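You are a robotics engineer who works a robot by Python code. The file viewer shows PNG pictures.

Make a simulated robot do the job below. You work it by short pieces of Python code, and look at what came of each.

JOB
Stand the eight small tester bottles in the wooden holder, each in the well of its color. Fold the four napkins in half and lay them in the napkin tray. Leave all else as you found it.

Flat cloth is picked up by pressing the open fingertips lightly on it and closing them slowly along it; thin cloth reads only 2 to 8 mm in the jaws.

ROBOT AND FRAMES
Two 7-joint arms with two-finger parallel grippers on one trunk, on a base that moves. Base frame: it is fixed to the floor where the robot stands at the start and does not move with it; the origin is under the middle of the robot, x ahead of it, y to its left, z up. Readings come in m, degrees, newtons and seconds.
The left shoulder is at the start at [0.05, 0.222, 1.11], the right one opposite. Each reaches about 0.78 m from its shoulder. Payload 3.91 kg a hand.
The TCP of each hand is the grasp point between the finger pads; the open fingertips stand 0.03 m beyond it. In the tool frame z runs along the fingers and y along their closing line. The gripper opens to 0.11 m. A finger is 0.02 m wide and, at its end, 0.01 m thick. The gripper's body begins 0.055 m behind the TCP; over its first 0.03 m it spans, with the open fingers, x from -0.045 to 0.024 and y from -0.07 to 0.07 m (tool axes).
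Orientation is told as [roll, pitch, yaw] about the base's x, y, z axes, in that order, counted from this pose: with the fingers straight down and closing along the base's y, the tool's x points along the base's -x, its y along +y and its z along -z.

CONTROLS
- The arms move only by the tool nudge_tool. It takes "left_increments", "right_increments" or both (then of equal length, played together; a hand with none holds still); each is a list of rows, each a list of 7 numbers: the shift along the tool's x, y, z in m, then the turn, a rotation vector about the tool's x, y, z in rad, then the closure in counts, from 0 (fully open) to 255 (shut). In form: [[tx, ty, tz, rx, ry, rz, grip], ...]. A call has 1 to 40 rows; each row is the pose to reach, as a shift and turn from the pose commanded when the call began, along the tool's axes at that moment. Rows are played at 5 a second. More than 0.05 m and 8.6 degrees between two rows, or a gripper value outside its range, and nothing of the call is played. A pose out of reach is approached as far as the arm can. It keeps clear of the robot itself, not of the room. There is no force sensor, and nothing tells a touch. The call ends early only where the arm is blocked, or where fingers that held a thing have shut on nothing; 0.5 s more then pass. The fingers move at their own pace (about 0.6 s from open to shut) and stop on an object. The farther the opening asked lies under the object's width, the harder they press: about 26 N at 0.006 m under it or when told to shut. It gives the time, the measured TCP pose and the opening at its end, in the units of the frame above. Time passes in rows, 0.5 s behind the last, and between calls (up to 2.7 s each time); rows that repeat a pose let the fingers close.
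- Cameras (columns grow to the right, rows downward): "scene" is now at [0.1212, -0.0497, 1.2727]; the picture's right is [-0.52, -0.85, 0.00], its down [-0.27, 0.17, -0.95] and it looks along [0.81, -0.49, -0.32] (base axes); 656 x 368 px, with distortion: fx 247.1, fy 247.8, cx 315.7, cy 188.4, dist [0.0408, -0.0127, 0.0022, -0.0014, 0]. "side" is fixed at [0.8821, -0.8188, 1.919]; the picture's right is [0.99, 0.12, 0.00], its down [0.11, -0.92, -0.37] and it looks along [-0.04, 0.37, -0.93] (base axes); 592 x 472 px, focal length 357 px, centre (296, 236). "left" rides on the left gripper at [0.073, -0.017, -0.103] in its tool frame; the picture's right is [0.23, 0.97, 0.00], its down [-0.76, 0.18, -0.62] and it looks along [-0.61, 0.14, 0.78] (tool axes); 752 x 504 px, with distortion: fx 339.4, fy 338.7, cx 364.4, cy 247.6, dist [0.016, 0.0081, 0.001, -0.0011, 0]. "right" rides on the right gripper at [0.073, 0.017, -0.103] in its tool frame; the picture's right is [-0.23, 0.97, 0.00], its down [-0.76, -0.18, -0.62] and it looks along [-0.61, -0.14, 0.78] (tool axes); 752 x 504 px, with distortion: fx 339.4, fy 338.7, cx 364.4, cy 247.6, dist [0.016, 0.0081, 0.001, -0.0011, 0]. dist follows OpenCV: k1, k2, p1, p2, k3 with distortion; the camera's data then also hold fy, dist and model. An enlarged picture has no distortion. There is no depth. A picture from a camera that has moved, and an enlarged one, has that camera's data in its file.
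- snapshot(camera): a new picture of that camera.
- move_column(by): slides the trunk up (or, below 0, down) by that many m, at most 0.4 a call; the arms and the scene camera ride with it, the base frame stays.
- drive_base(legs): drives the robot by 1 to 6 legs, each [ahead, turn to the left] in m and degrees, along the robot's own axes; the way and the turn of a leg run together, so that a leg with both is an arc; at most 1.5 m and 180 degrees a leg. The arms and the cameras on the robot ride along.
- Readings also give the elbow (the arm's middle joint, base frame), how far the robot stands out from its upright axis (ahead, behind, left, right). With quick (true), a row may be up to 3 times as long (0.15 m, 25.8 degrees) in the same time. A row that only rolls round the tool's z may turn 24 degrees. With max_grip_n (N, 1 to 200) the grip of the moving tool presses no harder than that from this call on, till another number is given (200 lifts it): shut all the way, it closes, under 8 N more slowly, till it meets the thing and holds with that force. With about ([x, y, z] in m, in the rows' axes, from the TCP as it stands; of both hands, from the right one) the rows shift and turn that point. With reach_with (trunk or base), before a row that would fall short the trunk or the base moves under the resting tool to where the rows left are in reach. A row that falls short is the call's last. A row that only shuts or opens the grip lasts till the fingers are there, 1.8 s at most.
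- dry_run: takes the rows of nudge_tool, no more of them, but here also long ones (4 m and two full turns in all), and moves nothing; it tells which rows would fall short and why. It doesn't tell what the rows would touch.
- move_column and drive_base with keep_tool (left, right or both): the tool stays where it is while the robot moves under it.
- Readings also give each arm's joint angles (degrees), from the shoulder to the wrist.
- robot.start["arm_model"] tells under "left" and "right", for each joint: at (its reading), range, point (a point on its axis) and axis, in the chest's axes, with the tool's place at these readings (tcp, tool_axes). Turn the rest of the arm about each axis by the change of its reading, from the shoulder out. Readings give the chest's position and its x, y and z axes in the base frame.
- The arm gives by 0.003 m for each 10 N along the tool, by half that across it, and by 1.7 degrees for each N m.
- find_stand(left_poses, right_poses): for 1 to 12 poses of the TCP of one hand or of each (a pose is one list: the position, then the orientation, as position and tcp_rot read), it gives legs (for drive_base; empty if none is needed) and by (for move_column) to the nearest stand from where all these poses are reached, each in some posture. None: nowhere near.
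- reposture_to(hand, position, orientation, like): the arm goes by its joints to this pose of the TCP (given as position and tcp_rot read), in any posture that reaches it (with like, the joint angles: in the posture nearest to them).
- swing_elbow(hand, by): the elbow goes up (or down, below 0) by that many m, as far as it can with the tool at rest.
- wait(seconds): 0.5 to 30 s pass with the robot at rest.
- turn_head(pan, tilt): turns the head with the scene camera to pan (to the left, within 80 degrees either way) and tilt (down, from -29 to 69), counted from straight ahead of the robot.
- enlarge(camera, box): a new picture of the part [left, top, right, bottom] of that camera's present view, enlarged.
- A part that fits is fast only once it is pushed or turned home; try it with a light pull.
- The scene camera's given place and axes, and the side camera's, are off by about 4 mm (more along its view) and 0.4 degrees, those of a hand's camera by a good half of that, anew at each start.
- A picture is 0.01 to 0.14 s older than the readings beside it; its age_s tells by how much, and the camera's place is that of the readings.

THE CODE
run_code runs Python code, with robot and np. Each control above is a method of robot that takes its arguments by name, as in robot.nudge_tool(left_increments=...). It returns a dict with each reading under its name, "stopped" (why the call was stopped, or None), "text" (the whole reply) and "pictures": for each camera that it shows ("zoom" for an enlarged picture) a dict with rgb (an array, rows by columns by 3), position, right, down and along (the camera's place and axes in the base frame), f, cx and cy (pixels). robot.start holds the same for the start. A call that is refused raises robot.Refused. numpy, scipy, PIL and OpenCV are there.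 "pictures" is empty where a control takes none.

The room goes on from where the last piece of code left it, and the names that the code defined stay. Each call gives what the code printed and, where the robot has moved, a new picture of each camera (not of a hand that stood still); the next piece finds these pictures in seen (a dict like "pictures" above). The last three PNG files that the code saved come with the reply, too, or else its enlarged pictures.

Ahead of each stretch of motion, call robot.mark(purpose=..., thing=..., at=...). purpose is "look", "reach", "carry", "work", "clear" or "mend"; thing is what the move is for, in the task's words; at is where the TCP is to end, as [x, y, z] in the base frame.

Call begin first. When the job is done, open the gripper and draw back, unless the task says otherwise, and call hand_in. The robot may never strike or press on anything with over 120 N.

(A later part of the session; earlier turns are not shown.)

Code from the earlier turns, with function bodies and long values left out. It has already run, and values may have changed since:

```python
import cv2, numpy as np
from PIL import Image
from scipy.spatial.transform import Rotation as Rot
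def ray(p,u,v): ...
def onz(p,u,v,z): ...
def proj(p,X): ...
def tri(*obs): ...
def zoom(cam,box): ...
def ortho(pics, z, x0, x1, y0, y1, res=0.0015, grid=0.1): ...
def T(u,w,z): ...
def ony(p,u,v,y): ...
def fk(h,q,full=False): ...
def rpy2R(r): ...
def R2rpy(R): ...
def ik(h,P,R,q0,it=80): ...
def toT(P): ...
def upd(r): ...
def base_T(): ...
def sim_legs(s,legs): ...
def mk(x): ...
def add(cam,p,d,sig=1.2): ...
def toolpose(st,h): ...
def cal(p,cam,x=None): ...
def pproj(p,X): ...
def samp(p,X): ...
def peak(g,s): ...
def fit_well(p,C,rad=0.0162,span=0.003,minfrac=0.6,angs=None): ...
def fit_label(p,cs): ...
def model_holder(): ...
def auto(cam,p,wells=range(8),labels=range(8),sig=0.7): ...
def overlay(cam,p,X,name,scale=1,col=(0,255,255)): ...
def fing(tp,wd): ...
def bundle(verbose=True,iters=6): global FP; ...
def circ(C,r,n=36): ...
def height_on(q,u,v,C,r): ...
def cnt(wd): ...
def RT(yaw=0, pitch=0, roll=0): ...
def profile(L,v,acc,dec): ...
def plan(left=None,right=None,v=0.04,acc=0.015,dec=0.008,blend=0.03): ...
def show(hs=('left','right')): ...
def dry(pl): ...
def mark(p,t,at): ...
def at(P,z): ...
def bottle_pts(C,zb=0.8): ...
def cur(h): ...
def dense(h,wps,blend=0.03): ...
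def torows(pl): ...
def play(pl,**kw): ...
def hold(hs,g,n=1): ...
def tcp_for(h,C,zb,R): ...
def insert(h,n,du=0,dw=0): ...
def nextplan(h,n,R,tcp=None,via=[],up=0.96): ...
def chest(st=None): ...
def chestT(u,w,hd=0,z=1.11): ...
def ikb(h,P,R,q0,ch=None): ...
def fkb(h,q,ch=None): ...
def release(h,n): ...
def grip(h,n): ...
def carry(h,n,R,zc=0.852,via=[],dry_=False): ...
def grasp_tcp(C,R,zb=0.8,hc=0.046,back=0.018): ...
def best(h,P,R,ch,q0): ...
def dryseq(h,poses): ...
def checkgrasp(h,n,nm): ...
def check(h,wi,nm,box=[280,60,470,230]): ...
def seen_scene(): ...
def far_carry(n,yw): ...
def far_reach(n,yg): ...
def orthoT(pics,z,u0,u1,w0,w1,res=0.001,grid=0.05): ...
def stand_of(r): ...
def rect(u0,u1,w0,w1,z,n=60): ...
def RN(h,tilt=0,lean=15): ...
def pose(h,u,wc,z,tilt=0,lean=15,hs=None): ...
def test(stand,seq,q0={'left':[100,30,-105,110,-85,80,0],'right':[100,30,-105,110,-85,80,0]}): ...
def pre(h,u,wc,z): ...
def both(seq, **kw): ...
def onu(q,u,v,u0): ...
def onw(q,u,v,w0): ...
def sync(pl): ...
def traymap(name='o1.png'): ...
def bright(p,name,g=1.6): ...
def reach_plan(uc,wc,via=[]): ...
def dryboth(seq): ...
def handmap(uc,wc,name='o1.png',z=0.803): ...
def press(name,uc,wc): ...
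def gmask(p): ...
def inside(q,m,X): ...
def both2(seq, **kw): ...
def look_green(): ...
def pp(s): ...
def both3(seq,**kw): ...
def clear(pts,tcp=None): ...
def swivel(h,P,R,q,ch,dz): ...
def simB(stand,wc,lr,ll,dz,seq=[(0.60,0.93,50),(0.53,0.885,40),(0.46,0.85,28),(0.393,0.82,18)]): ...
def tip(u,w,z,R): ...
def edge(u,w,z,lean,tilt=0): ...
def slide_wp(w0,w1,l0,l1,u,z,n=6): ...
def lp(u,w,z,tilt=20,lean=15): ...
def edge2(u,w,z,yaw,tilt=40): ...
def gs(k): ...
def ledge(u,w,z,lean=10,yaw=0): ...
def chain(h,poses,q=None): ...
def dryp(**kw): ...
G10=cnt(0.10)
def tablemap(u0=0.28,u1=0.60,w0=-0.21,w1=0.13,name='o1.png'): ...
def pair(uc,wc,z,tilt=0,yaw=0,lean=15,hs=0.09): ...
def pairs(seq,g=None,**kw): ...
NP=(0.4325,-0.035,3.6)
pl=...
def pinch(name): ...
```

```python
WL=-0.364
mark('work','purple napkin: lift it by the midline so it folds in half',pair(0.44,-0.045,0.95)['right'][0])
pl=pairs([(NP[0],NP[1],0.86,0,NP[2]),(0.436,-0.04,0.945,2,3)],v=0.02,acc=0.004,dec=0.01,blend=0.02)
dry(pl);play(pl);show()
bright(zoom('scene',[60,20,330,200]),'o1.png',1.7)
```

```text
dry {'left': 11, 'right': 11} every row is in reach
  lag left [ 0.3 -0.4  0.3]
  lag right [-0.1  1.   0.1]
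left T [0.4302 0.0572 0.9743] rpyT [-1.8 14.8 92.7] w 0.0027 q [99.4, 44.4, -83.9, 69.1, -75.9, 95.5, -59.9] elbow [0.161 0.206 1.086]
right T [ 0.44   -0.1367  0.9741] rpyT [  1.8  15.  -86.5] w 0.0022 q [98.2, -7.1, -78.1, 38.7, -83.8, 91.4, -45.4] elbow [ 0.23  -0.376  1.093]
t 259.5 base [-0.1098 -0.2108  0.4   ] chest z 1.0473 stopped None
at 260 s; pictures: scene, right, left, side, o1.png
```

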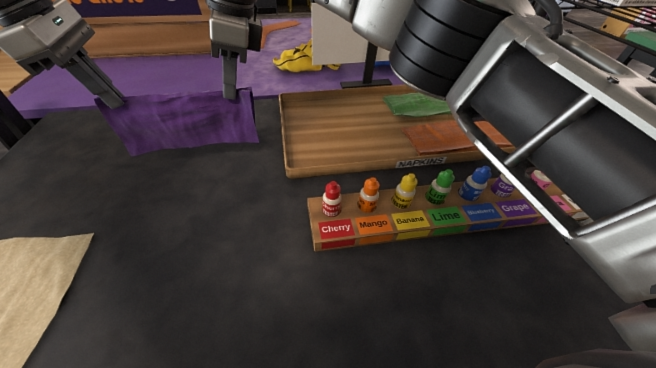

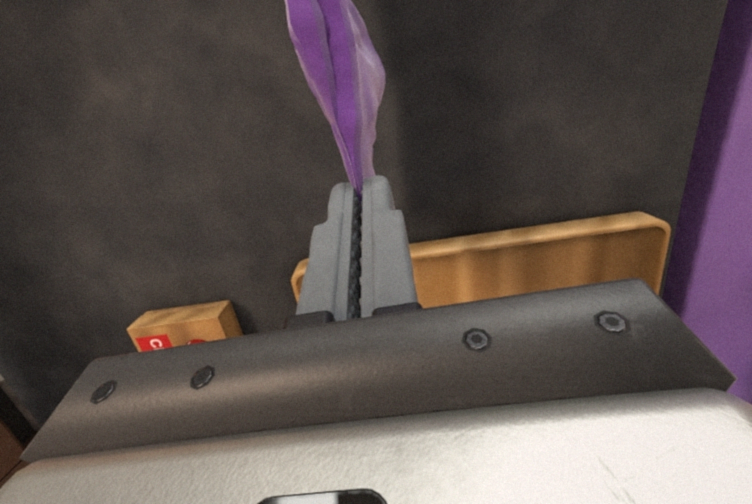

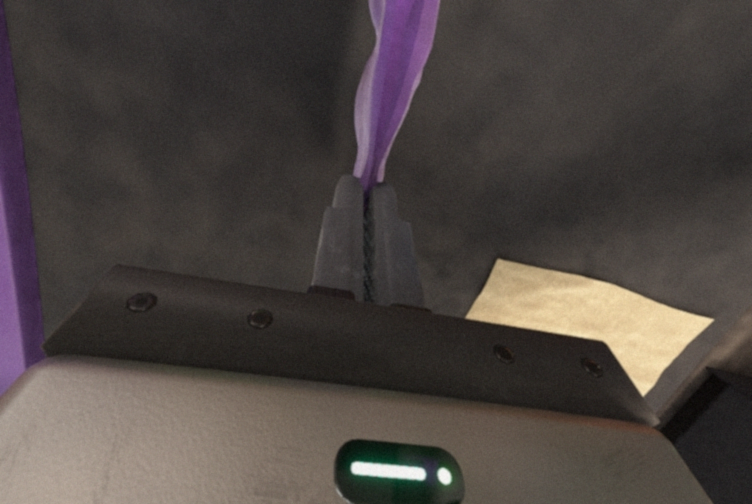

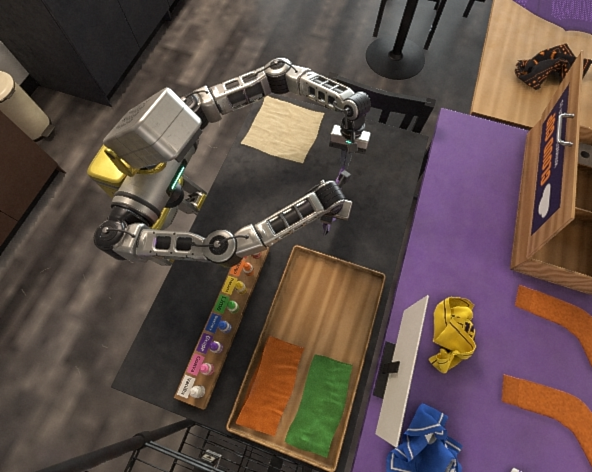

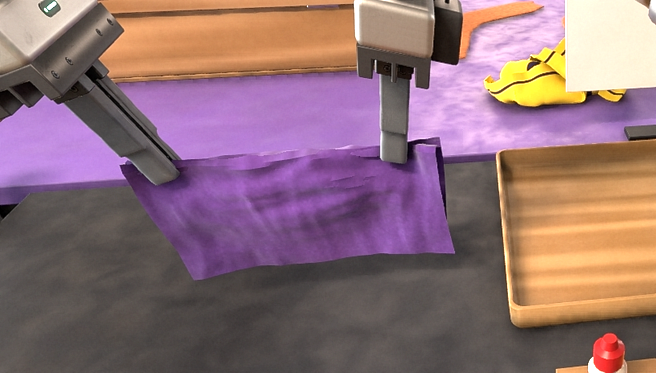

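```python
mark('carry','purple napkin',pair(0.438,WL,0.8215,32)['right'][0])
pl=pairs([(0.47,-0.12,0.962,14,2),(0.575,-0.33,0.958,41,0),(0.60,WL,0.945,46),(0.60,WL,0.93,47)],v=0.03,acc=0.005,dec=0.004,blend=0.04)
print([(toT(r[0]+0.03*r[1][:,2])+[0,0.09,0]).round(3).tolist() for r in pl['right']])
dry(pl);play(pl);show()
bright(zoom('scene',[240,30,460,180]),'o1.png',1.7)
```

```text
[[0.442, -0.043, 0.946], [0.445, -0.051, 0.947], [0.45, -0.063, 0.95], [0.457, -0.079, 0.953], [0.466, -0.101, 0.957], [0.477, -0.127, 0.96], [0.49, -0.154, 0.961], [0.503, -0.182, 0.96], [0.517, -0.209, 0.96], [0.53, -0.236, 0.959], [0.543, -0.264, 0.959], [0.556, -0.291, 0.958], [0.568, -0.315, 0.958], [0.579, -0.335, 0.955], [0.589, -0.349, 0.951], [0.597, -0.36, 0.946], [0.6, -0.364, 0.939], [0.6, -0.364, 0.933], [0.6, -0.364, 0.93]]
dry {'left': 19, 'right': 19} every row is in reach
  lag left [ 0.2 -0.7 -0.3]
  lag right [-0.1  0.2 -0.7]
left T [ 0.579  -0.2669  0.9495] rpyT [-47.9  10.3  79. ] w 0.0027 q [94.2, -2.4, -92.7, 44.9, -111.8, 48.8, -39.3] elbow [ 0.234 -0.021  1.068]
right T [ 0.5788 -0.4616  0.9491] rpyT [ 47.7  10.2 -79.1] w 0.0022 q [85.7, 40.9, -76.3, 66.7, -102.2, 50.3, -70.0] elbow [ 0.178 -0.613  1.034]
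t 264.3 base [-0.1098 -0.2108  0.4   ] chest z 1.0474 stopped None
at 265 s; pictures: scene, right, left, side, o1.png
```

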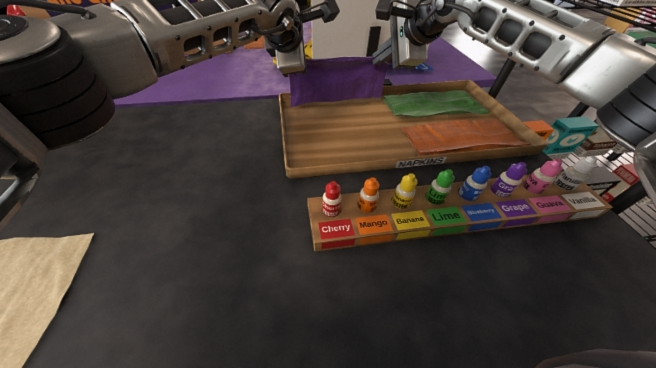

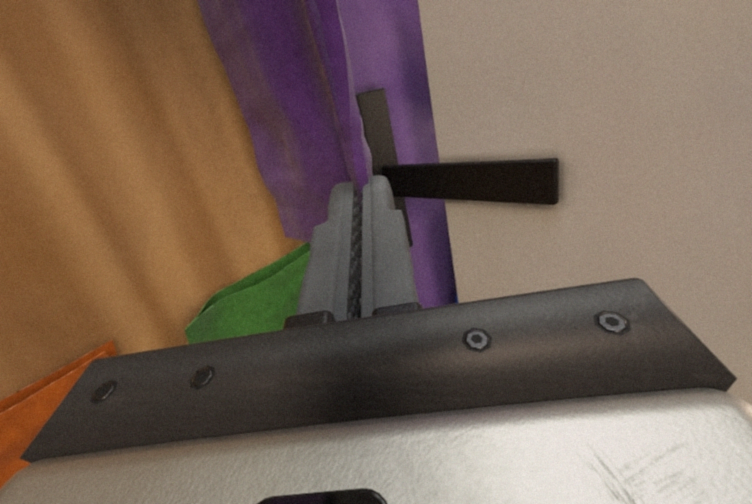

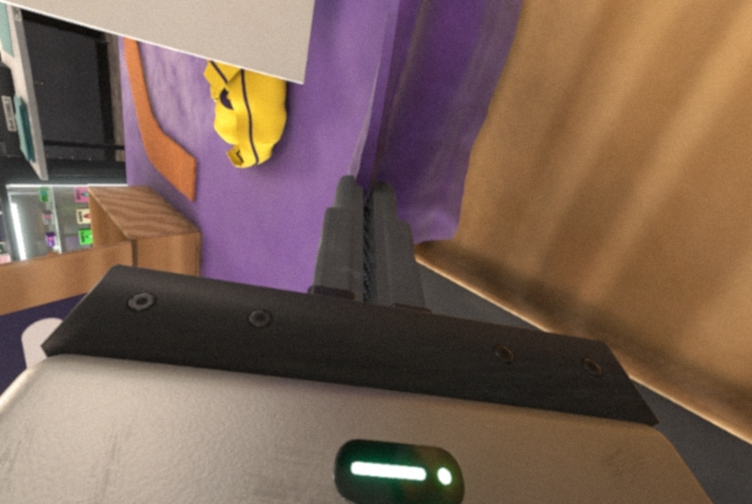

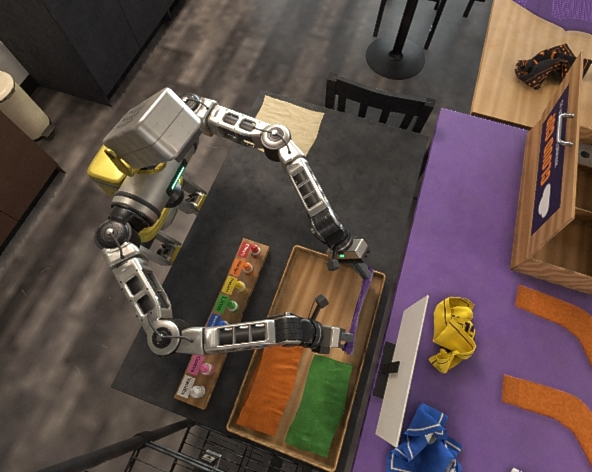

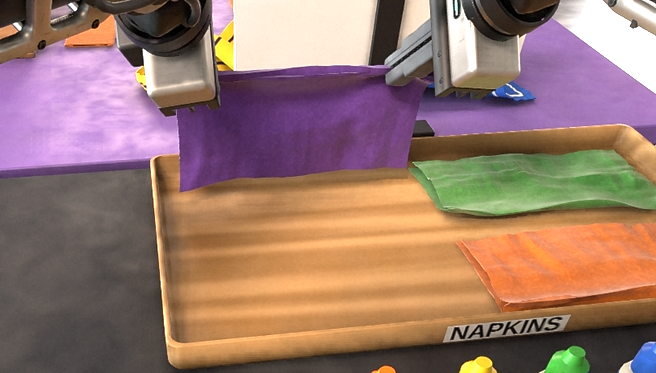

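```python
sc=cal(zoom('scene',[240,30,460,180]),'scene');pl_=cal(seen['left'],'left');pr_=cal(seen['right'],'right')
for nm,o in (('L',[(sc,181,191),(pl_,458,238)]),('R',[(sc,407,168),(pr_,283,237)])):
    X,e=tri(*o);print(nm,toT(X).round(4),e)
mark('carry','purple napkin',pair(0.44,WL,0.8215,32)['right'][0])
pl=pairs([(0.567,WL,0.905,42),(0.517,WL,0.869,36),(0.467,WL,0.834,33),(0.44,WL,0.8215,32)],v=0.016,acc=0.005,dec=0.004,blend=0.02)
play(pl);show();traymap('o1.png');bright(zoom('scene',[250,70,450,190]),'o2.png',1.7)
```

```text
L [ 0.5932 -0.2412  0.8257] [0.0007, 0.0007]
R [ 0.6046 -0.4893  0.8272] [0.0002, 0.0002]
  lag left [-0.  -0.5  0. ]
  lag right [ 0.4  0.4 -0.1]
left T [ 0.4246 -0.2667  0.8461] rpyT [-32.9  12.6  82. ] w 0.0027 q [89.3, 11.5, -98.0, 86.6, -119.7, 60.5, -9.5] elbow [0.233 0.052 1.043]
right T [ 0.425  -0.4614  0.846 ] rpyT [ 32.8  12.8 -81.9] w 0.0022 q [76.6, 61.3, -81.8, 102.4, -106.9, 54.2, -49.9] elbow [ 0.098 -0.684  1.015]
t 269.1 base [-0.1098 -0.2108  0.4   ] chest z 1.049 stopped None
at 269 s; pictures: scene, right, left, side, o1.png, o2.png
```

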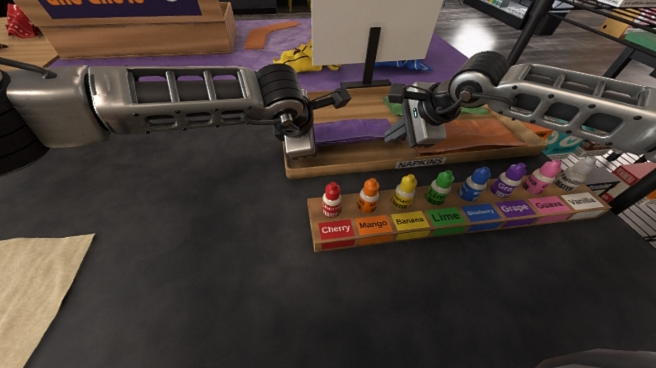

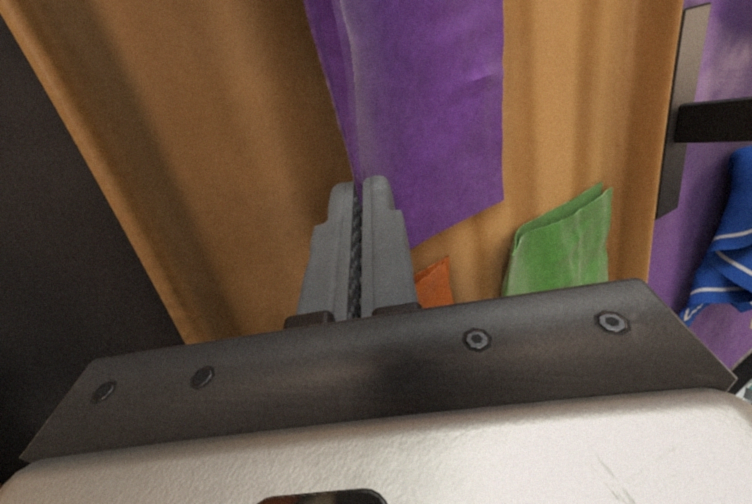

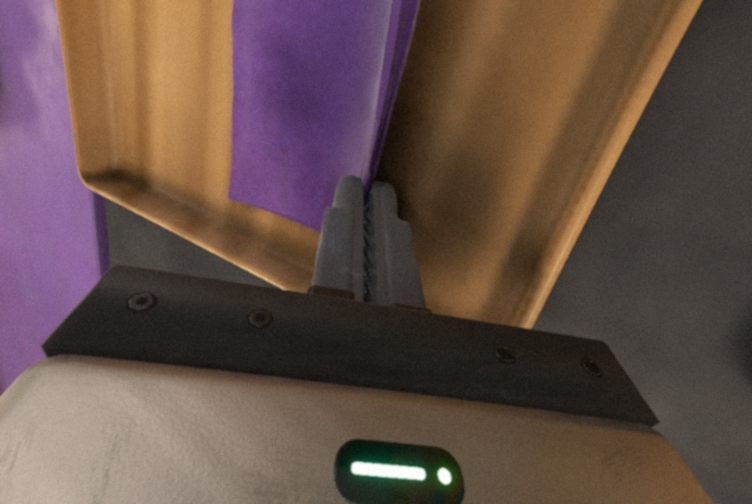

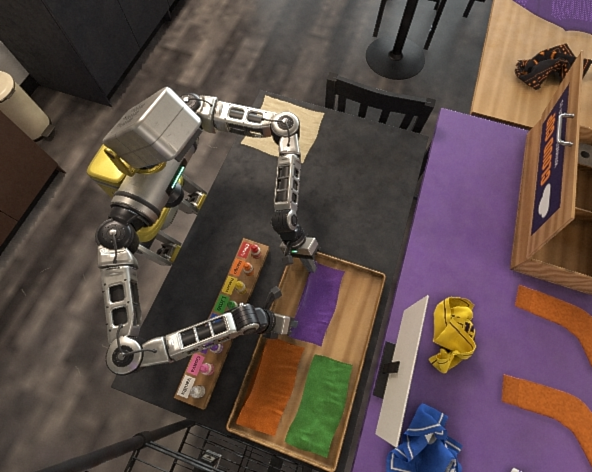

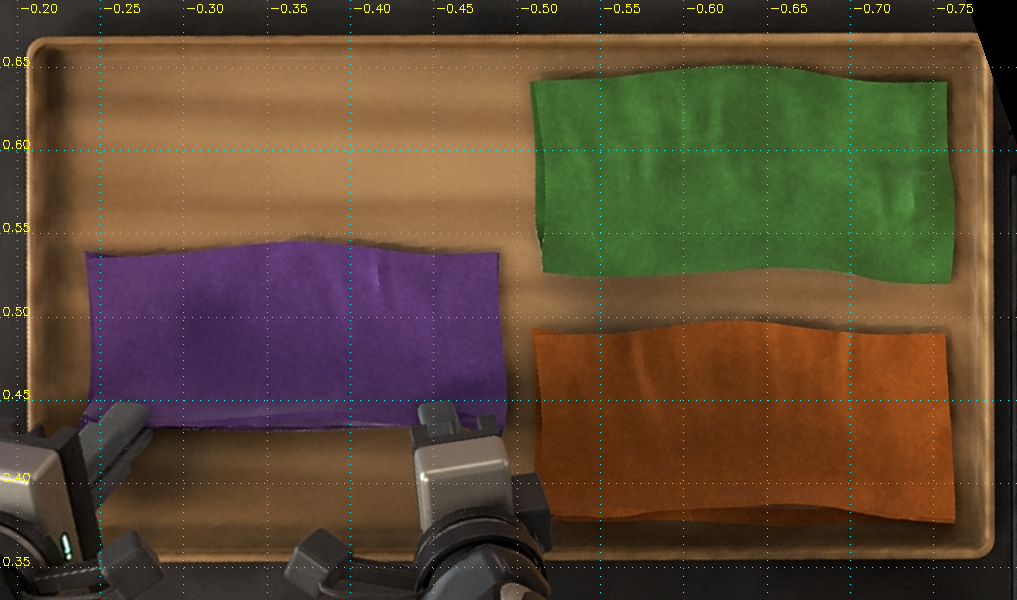

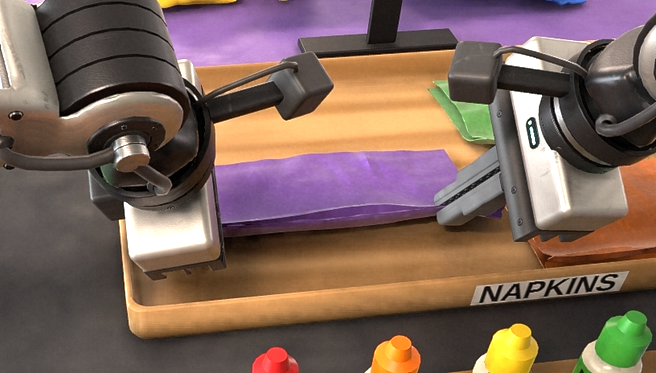

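```python
WC=-0.04;UC=0.155
Lp=[pair(0.42,WL,0.85,32)['left'],ledge(0.38,-0.2,0.94),ledge(0.27,-0.02,0.93),ledge(0.15,0.147,0.87),ledge(0.15,0.147,0.80),ledge(0.152,0.0,0.80),ledge(UC,-0.135,0.80),pair(UC,WC,0.85)['left'],pair(UC,WC,0.802)['left'],pair(UC,WC,0.95)['left']]
Rp=[pair(0.42,WL,0.85,32)['right'],tip(0.45,-0.42,0.9,RT(-45,25)),edge2(0.52,-0.365,0.85,0,38),edge2(0.52,-0.365,0.8055,0,38),edge2(0.626,-0.365,0.8055,0,38),edge2(0.61,-0.365,0.86,0,38),pair(0.36,-0.2,0.96)['right'],pair(UC,WC,0.92)['right'],pair(UC,WC,0.802)['right'],pair(UC,WC,0.95)['right']]
lay=[(0.35,-0.08,0.96,10),(0.5,WL,0.95,25),(0.515,WL,0.92,28),(0.45,WL,0.86,24),(0.39,WL,0.818,20)]
Lp+=[pair(*s)['left'] for s in lay];Rp+=[pair(*s)['right'] for s in lay]
chain('left',Lp);chain('right',Rp);dryp(left=Lp,right=Rp)
```

```text
left [ 0.42  -0.274  0.85 ] [  92.   13.  -96.   92. -118.   64.   -7.] 0.0 elbow [0.232 0.06  1.059] wrist [ 0.307 -0.217  1.03 ] clear 
left [ 0.38  -0.21   0.942] [101.  14. -86.  75. -77.  91. -28.] 0.0 elbow [0.225 0.067 1.107] wrist [ 0.38  -0.172  1.158] clear 
left [ 0.27  -0.03   0.932] [101.  56. -83. 116. -73.  93. -28.] 0.0 elbow [0.118 0.246 1.085] wrist [0.27  0.008 1.148] clear 
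left [0.15  0.137 0.872] [ 95. 102. -85. 133. -76.  93. -58.] 0.0 elbow [-0.104  0.306  1.047] wrist [0.15  0.175 1.088] clear 
left [0.15  0.137 0.802] [ 88. 102. -95. 133. -86.  79. -60.] 0.0 elbow [-0.106  0.306  1.049] wrist [0.15  0.175 1.018] clear 
left [ 0.152 -0.01   0.802] [ 86.  73. -94. 142. -92.  77. -22.] 0.0088 elbow [0.042 0.29  1.04 ] wrist [0.164 0.029 1.017] clear 
left [ 0.155 -0.145  0.802] [ 86.  38. -94. 138. -98.  78.  10.] 0.0 elbow [0.183 0.18  1.031] wrist [ 0.155 -0.107  1.018] clear 
left [0.155 0.05  0.85 ] [ 91.  92. -88. 140. -77.  81. -42.] 0.0 elbow [-0.051  0.309  1.05 ] wrist [0.155 0.107 1.063] clear 
left [0.155 0.05  0.802] [ 85.  91. -94. 140. -87.  73. -43.] 0.0 elbow [-0.049  0.309  1.046] wrist [0.155 0.107 1.015] clear 
left [0.155 0.05  0.95 ] [103.  87. -75. 135. -60.  97. -36.] 0.0 elbow [-0.028  0.307  1.063] wrist [0.155 0.107 1.163] clear 
left [0.35 0.01 0.96] [100.  58. -79. 103. -77.  89. -44.] 0.0 elbow [0.11  0.252 1.082] wrist [0.313 0.067 1.169] clear 
left [ 0.5   -0.274  0.95 ] [ 99.   3. -86.  58. -96.  72. -37.] 0.0001 elbow [0.233 0.006 1.097] wrist [ 0.41  -0.217  1.143] clear 
left [ 0.515 -0.274  0.92 ] [  96.    3.  -88.   58. -100.   67.  -36.] 0.0 elbow [0.235 0.007 1.081] wrist [ 0.415 -0.217  1.108] clear 
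left [ 0.45  -0.274  0.86 ] [  92.    9.  -92.   77. -105.   66.  -22.] 0.0 elbow [0.235 0.041 1.058] wrist [ 0.363 -0.217  1.054] clear 
left [ 0.39  -0.274  0.818] [  89.   13.  -94.   90. -108.   66.  -12.] 0.0001 elbow [0.233 0.058 1.042] wrist [ 0.317 -0.217  1.018] clear 
right [ 0.42  -0.454  0.85 ] [  79.   65.  -80.  108. -105.   58.  -48.] 0.0 elbow [ 0.084 -0.694  1.025] wrist [ 0.307 -0.511  1.03 ] clear 0.126
right [ 0.45 -0.42  0.9 ] [  97.   33.  -91.   87. -109.   97.  -83.] 0.0 elbow [ 0.2   -0.576  1.082] wrist [ 0.384 -0.354  1.099] clear 0.19
right [ 0.528 -0.365  0.856] [  91.   33.  -95.   85. -122.   64. -119.] 0.0001 elbow [ 0.2   -0.58   1.051] wrist [ 0.392 -0.365  1.029] clear 0.187
right [ 0.528 -0.365  0.812] [  87.   33.  -97.   84. -126.   60. -116.] 0.0 elbow [ 0.201 -0.577  1.031] wrist [ 0.392 -0.365  0.985] clear 0.189
right [ 0.634 -0.365  0.812] [  84.   12.  -93.   39. -111.   50. -144.] 0.0001 elbow [ 0.234 -0.476  1.019] wrist [ 0.498 -0.365  0.985] clear 0.29
right [ 0.618 -0.365  0.866] [  90.   18.  -93.   51. -112.   57. -140.] 0.0 elbow [ 0.23  -0.505  1.049] wrist [ 0.482 -0.365  1.04 ] clear 0.261
right [ 0.36 -0.29  0.96] [ 95.  31. -74.  89. -78.  96. -29.] 0.0002 elbow [ 0.204 -0.571  1.078] wrist [ 0.36  -0.347  1.173] clear 0.195
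right [ 0.155 -0.13   0.92 ] [ 97.   9. -78. 118. -83.  84.  20.] 0.0 elbow [ 0.235 -0.461  1.088] wrist [ 0.155 -0.187  1.133] clear 0.305
right [ 0.155 -0.13   0.802] [  85.   10.  -94.  120. -101.   74.   21.] 0.0 elbow [ 0.236 -0.464  1.024] wrist [ 0.155 -0.187  1.015] clear 0.302
right [ 0.155 -0.13   0.95 ] [100.   9. -75. 116. -79.  86.  19.] 0.0 elbow [ 0.232 -0.459  1.105] wrist [ 0.155 -0.187  1.163] clear 0.306
right [ 0.35 -0.17  0.96] [ 98.  15. -78.  90. -88.  87. -15.] 0.0001 elbow [ 0.229 -0.493  1.095] wrist [ 0.313 -0.227  1.169] clear 0.273
right [ 0.5   -0.454  0.95 ] [ 92.  46. -75.  76. -92.  78. -63.] 0.0 elbow [ 0.161 -0.633  1.062] wrist [ 0.41  -0.511  1.143] clear 0.14
right [ 0.515 -0.454  0.92 ] [ 88.  46. -76.  76. -94.  71. -64.] 0.0 elbow [ 0.161 -0.634  1.047] wrist [ 0.415 -0.511  1.108] clear 0.139
right [ 0.45  -0.454  0.86 ] [ 82.  56. -78.  94. -96.  68. -56.] 0.0 elbow [ 0.123 -0.668  1.027] wrist [ 0.364 -0.511  1.054] clear 0.123
right [ 0.39  -0.454  0.818] [ 77.  63. -80. 106. -98.  65. -50.] 0.0001 elbow [ 0.091 -0.69   1.019] wrist [ 0.317 -0.511  1.018] clear 0.124
left hand would fall short: row 7 (row 7: joint 4 at its end (1 is at the shoulder); short by 0.135 m and 0.0 degrees; another posture of the arm reaches the last pose; with reach_with the robot looks for a place from which the rows are in reach)
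at 269 s; pictures: scene, side
```

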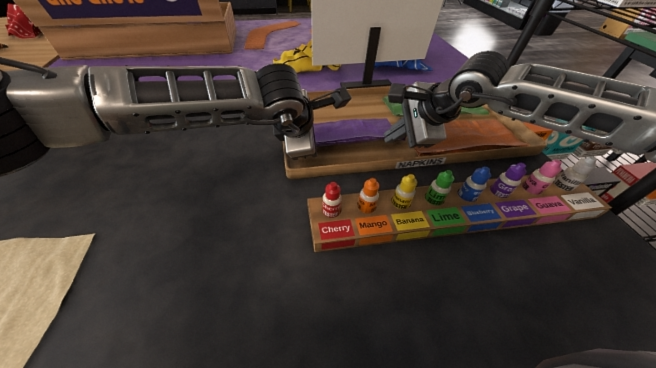

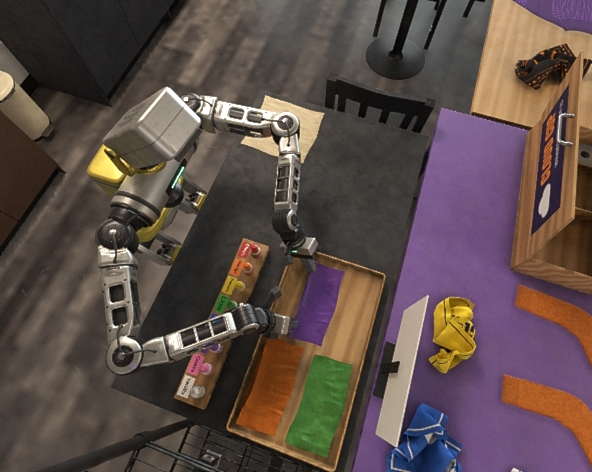

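```python
UC=0.27
Lp=[pair(0.42,WL,0.85,32)['left'],ledge(0.38,-0.2,0.94),ledge(0.28,-0.02,0.93),ledge(0.188,0.152,0.87),ledge(0.188,0.152,0.80),ledge(0.248,0.01,0.80),ledge(0.308,-0.133,0.80),pair(UC,WC,0.85)['left'],pair(UC,WC,0.802)['left'],pair(UC,WC,0.95)['left']]
Rp=[pair(0.42,WL,0.85,32)['right'],tip(0.45,-0.42,0.9,RT(-45,25)),edge2(0.52,-0.365,0.85,0,38),edge2(0.52,-0.365,0.8055,0,38),edge2(0.626,-0.365,0.8055,0,38),edge2(0.61,-0.365,0.86,0,38),pair(0.36,-0.2,0.96)['right'],pair(UC,WC,0.92)['right'],pair(UC,WC,0.802)['right'],pair(UC,WC,0.95)['right']]
Lp+=[pair(*s)['left'] for s in lay];Rp+=[pair(*s)['right'] for s in lay]
chain('left',Lp[:10]);dryp(left=Lp,right=Rp)
mark('clear','purple napkin',edge2(0.515,-0.367,0.865,0,38)[0])
play(hold(['left','right'],cnt(0.018)))
pl=pairs([(0.421,WL,0.85,32)],g=cnt(0.024),v=0.02,acc=0.006,dec=0.02)
play(pl)
traymap('o1.png');bright(zoom('scene',[250,70,450,190]),'o2.png',1.7)
```

```text
left [ 0.42  -0.274  0.85 ] [  92.   13.  -96.   92. -118.   64.   -7.] 0.0 elbow [0.232 0.06  1.059] wrist [ 0.307 -0.217  1.03 ] clear 
left [ 0.38  -0.21   0.942] [101.  14. -86.  75. -77.  91. -28.] 0.0 elbow [0.225 0.067 1.107] wrist [ 0.38  -0.172  1.158] clear 
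left [ 0.28  -0.03   0.932] [100.  54. -83. 113. -73.  93. -29.] 0.0 elbow [0.123 0.242 1.086] wrist [0.28  0.008 1.148] clear 
left [0.188 0.142 0.872] [ 94.  95. -85. 125. -77.  92. -59.] 0.0 elbow [-0.068  0.309  1.05 ] wrist [0.188 0.18  1.088] clear 
left [0.188 0.142 0.802] [ 87.  95. -94. 126. -85.  79. -61.] 0.0001 elbow [-0.069  0.309  1.048] wrist [0.188 0.18  1.018] clear 
left [0.248 0.    0.802] [ 87.  65. -93. 124. -89.  77. -32.] 0.0 elbow [0.081 0.273 1.041] wrist [0.248 0.038 1.018] clear 
left [ 0.308 -0.143  0.802] [ 87.  34. -93. 105. -90.  77. -19.] 0.0 elbow [0.196 0.161 1.037] wrist [ 0.308 -0.105  1.018] clear 
left [0.27 0.05 0.85] [ 90.  72. -88. 116. -78.  82. -47.] 0.0 elbow [0.046 0.289 1.051] wrist [0.27  0.107 1.063] clear 
left [0.27  0.05  0.802] [ 85.  72. -91. 115. -83.  75. -49.] 0.0 elbow [0.047 0.288 1.039] wrist [0.27  0.107 1.015] clear 
left [0.27 0.05 0.95] [101.  69. -81. 111. -68.  96. -44.] 0.0001 elbow [0.058 0.283 1.076] wrist [0.27  0.107 1.162] clear 
every row is in reach
  lag left [ 0.1 -0.3  0. ]
  lag right [ 0.3  0.3 -0.2]
  lag left [ 0.1 -0.3 -0.1]
  lag right [-0.5  0.3 -0.2]
at 271 s; pictures: scene, right, left, side, o1.png, o2.png
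```

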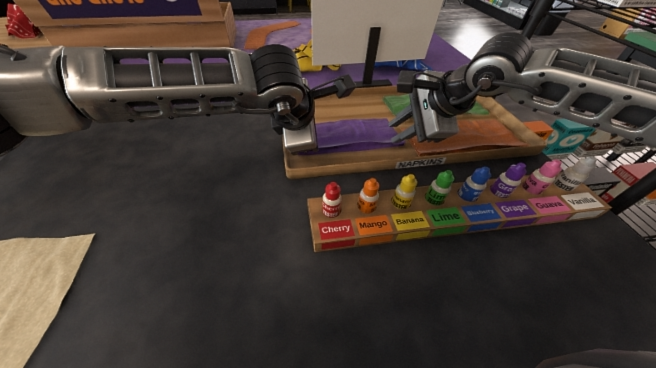

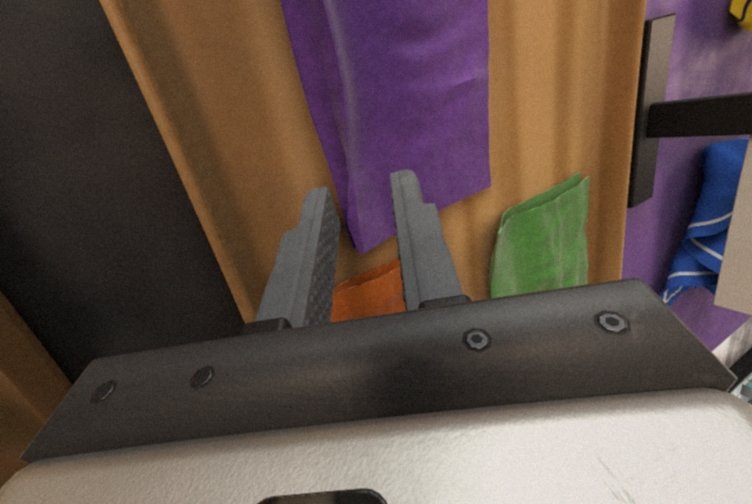

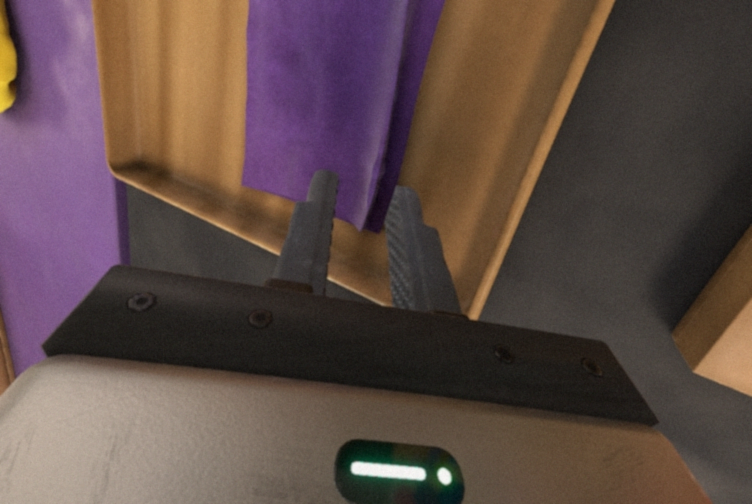

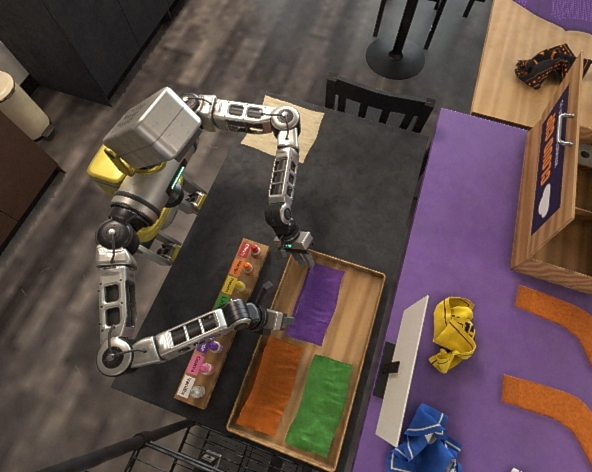

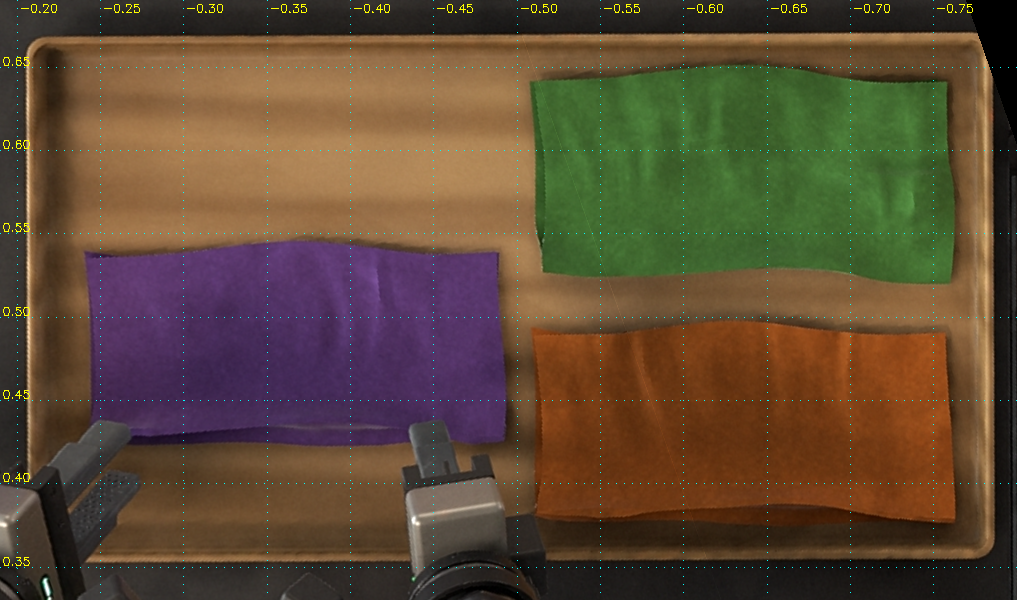

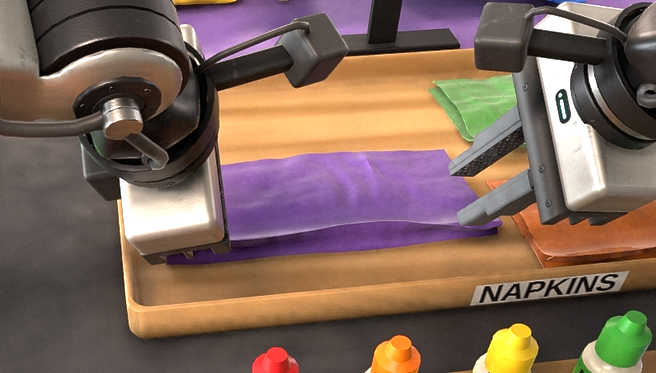

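```python
def handpts(h,P,R):
    s=-1 if h=='left' else 1
    L=[[x,y,z] for x in(-0.045,0.024) for y in(-0.07,0,0.07) for z in(-0.055,-0.085,-0.11)]+[[0.073+a,s*0.017+b,-0.103+c] for a in(-.018,.018) for b in(-.018,.018) for c in(-.018,.018)]+[[0,y,0.03] for y in(-0.05,0.05)]+[[x,y,-0.19] for x in(-.045,.045) for y in(-.045,.045)]
    return np.array([toT(P+R@np.array(l)) for l in L])
def gaps(pl):
    n=len(next(iter(pl.values())));d=[];b=[]
    for i in range(n):
        X={h:handpts(h,*(pl[h][i][:2] if h in pl else cur(h))) for h in('left','right')}
        d.append(np.linalg.norm(X['left'][:,None]-X['right'][None],axis=2).min())
        A=np.r_[X['left'],X['right']]
        b.append(np.linalg.norm(np.c_[np.maximum(np.abs(A[:,0]-0.25)-0.016,0),np.maximum(A[:,1]+0.265,0),np.maximum(A[:,2]-0.891,0)],axis=1).min())
    print('hand gap',np.round(d,3));print('bottle gap',np.round(b,3))
pl=plan(left=[ledge(0.41,-0.2,0.93,12)+(cnt(0.04),),ledge(0.188,0.152,0.875)+(G10,),ledge(0.188,0.152,0.7991)+(G10,)],
        right=[tip(0.45,-0.44,0.895,RT(-65,22,18))+(cnt(0.05),),edge2(0.518,-0.366,0.86,0,38)+(G10,),edge2(0.52,-0.366,0.8056,0,38)+(G10,)],v=0.04,acc=0.012,dec=0.004,blend=0.05)
gaps(pl);dry(pl)
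print(R2rpy(Rot.from_euler('z',12.6,degrees=True).as_matrix()@RT(-65,22,18)),[R2rpy(Rot.from_euler('z',12.6,degrees=True).as_matrix()@r[1]).round(0).tolist() for r in pl['right']])
```

```text
hand gap [0.064 0.066 0.068 0.069 0.078 0.09  0.103 0.126 0.154 0.185 0.218 0.251 0.286 0.322 0.355 0.385 0.405 0.414 0.416 0.416 0.416 0.417 0.417]
bottle gap [0.041 0.046 0.053 0.063 0.071 0.08  0.089 0.097 0.104 0.107 0.104 0.1   0.097 0.096 0.097 0.099 0.1   0.099 0.097 0.097 0.097 0.097 0.097]
dry {'left': 23, 'right': 23} every row is in reach
[ 18. -22. -65.] [[33.0, 12.0, -82.0], [32.0, 9.0, -81.0], [30.0, 4.0, -79.0], [28.0, -1.0, -76.0], [26.0, -7.0, -74.0], [23.0, -13.0, -71.0], [20.0, -19.0, -67.0], [18.0, -23.0, -62.0], [17.0, -26.0, -55.0], [16.0, -28.0, -48.0], [14.0, -30.0, -41.0], [12.0, -32.0, -34.0], [10.0, -34.0, -26.0], [7.0, -36.0, -19.0], [5.0, -37.0, -13.0], [3.0, -37.0, -7.0], [1.0, -38.0, -2.0], [0.0, -38.0, -0.0], [0.0, -38.0, -0.0], [0.0, -38.0, -0.0], [0.0, -38.0, -0.0], [0.0, -38.0, -0.0], [0.0, -38.0, -0.0]]
at 271 s; pictures: scene, side
```

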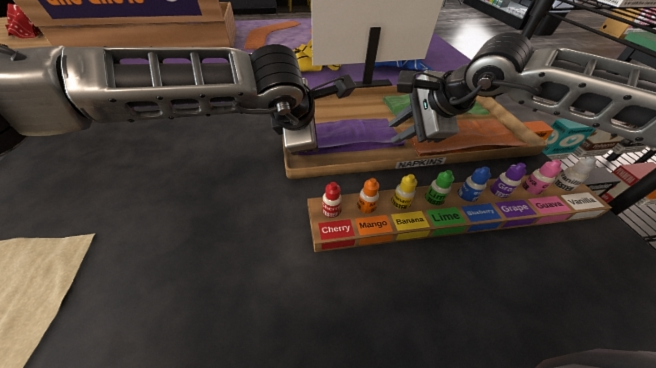

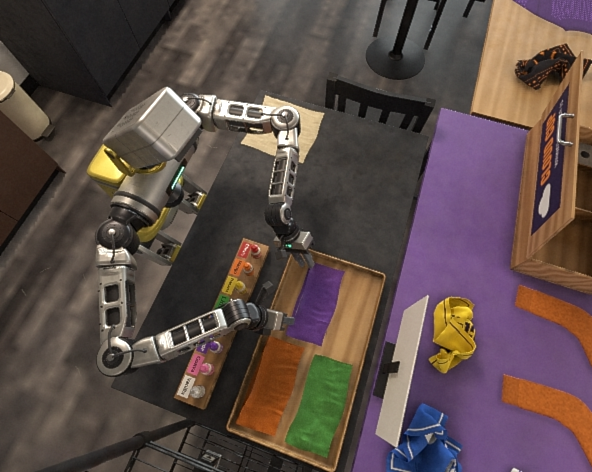

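```python
mark('reach','purple napkin (right hand) and cream napkin (left hand)',edge2(0.52,-0.366,0.8056,0,38)[0])
play(pl);show()
bright(zoom('right',[130,50,610,372]),'o1.png',1.3);bright(zoom('scene',[250,70,450,190]),'o2.png',1.7)
```

```text
lag left [0.2 0.1 1.9]
  lag right [-0.6  0.4  1.6]
left T [0.1882 0.1475 0.8323] rpyT [ 0.  10.1 90.1] w 0.0997 q [81.7, 94.9, -88.3, 125.4, -84.3, 79.2, -60.8] elbow [-0.069  0.309  1.049]
right T [ 0.5088 -0.3656  0.837 ] rpyT [  0.3 -38.   -0.3] w 0.0985 q [87.8, 32.8, -98.2, 84.2, -124.9, 59.5, -115.8] elbow [ 0.202 -0.577  1.035]
t 275.9 base [-0.1098 -0.2108  0.4   ] chest z 1.0477 stopped None
at 276 s; pictures: scene, right, left, side, o1.png, o2.png
```

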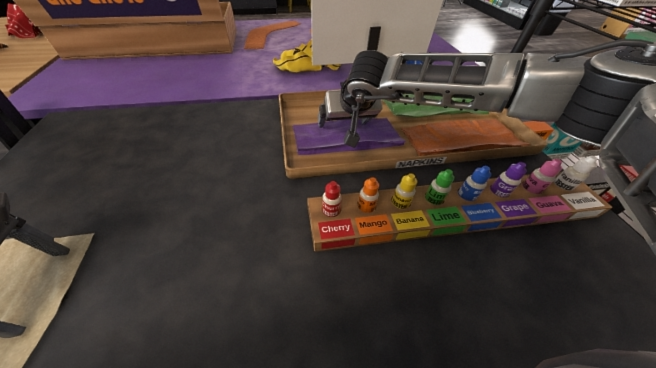

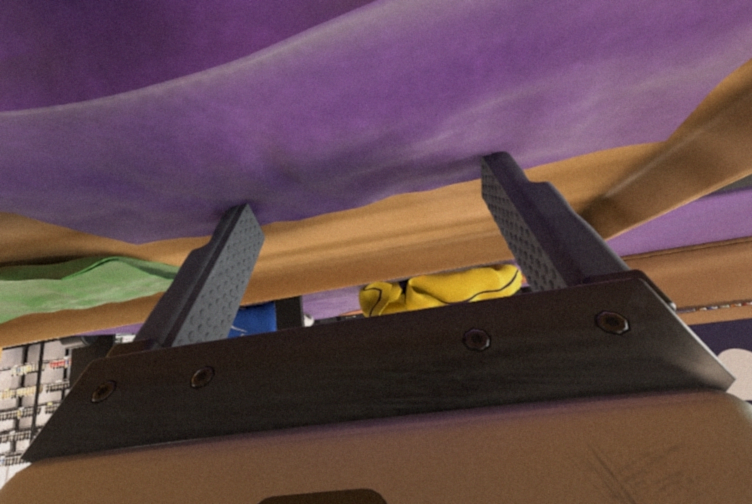

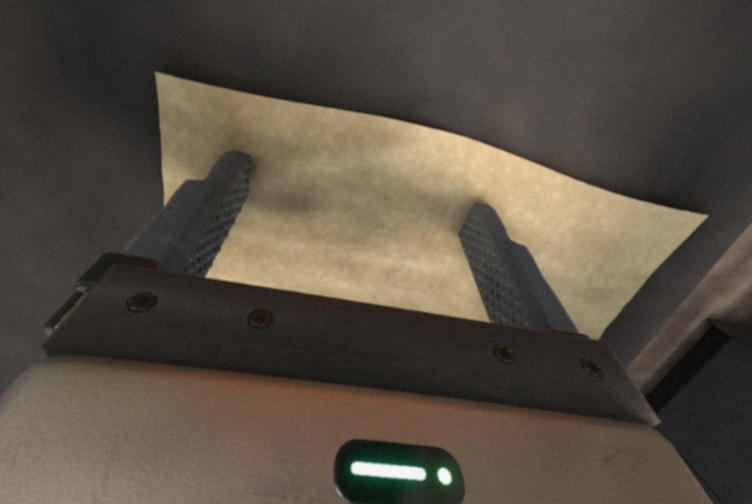

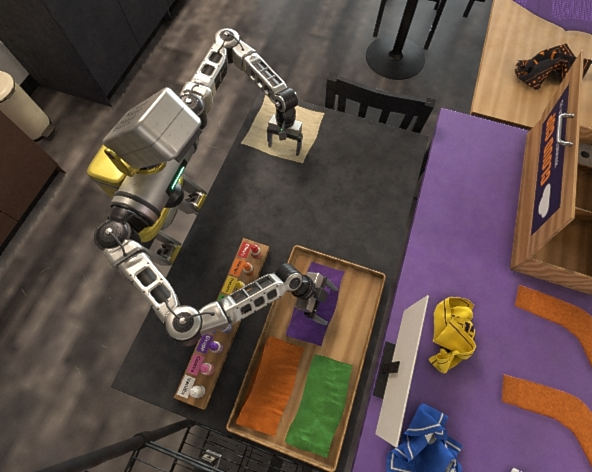

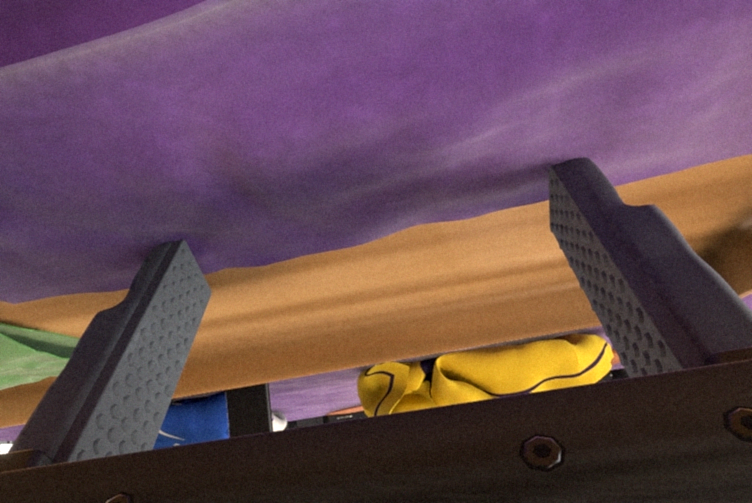

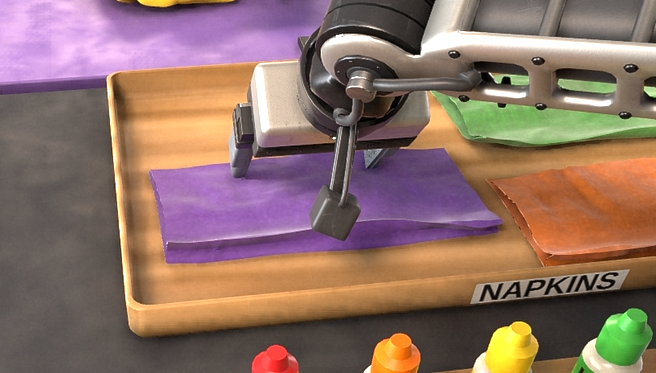

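```python
mark('carry','purple napkin (right hand) and cream napkin (left hand)',edge2(0.627,-0.366,0.8058,0,38)[0])
pl=plan(left=[ledge(0.248,0.012,0.7992,10,0.3),ledge(0.308,-0.128,0.7992,10,0.6)],right=[edge2(0.627,-0.366,0.8058,0,38)],v=0.022,acc=0.004,dec=0.005)
play(pl);show();traymap('o1.png')
def tablemap2(name='o2.png'):
    a=zoom('side',[215,140,350,248]);s=zoom('scene',[0,140,320,368])
    o,_=orthoT([('side',a)],0.802,0.11,0.43,-0.21,0.13,res=0.0005,grid=0.025);o2,_=orthoT([('scene',s)],0.802,0.11,0.43,-0.21,0.13,res=0.0005,grid=0.025)
    Image.fromarray(np.concatenate([o,o2],1)).save(name)
tablemap2()
```

```text
lag left [0.1 1.2 1.7]
  lag right [-1.   0.4  1.3]
left T [ 0.3081 -0.1315  0.8322] rpyT [ 0.1  9.6 90.7] w 0.0997 q [86.8, 34.6, -92.0, 105.1, -90.2, 78.0, -19.3] elbow [0.194 0.164 1.035]
right T [ 0.6154 -0.3656  0.8369] rpyT [  0.1 -38.1  -0.1] w 0.0986 q [84.6, 12.1, -93.6, 38.3, -110.7, 49.9, -144.5] elbow [ 0.234 -0.475  1.021]
t 280.0 base [-0.1098 -0.2108  0.4   ] chest z 1.0503 stopped None
at 280 s; pictures: scene, right, left, side, o1.png, o2.png
```

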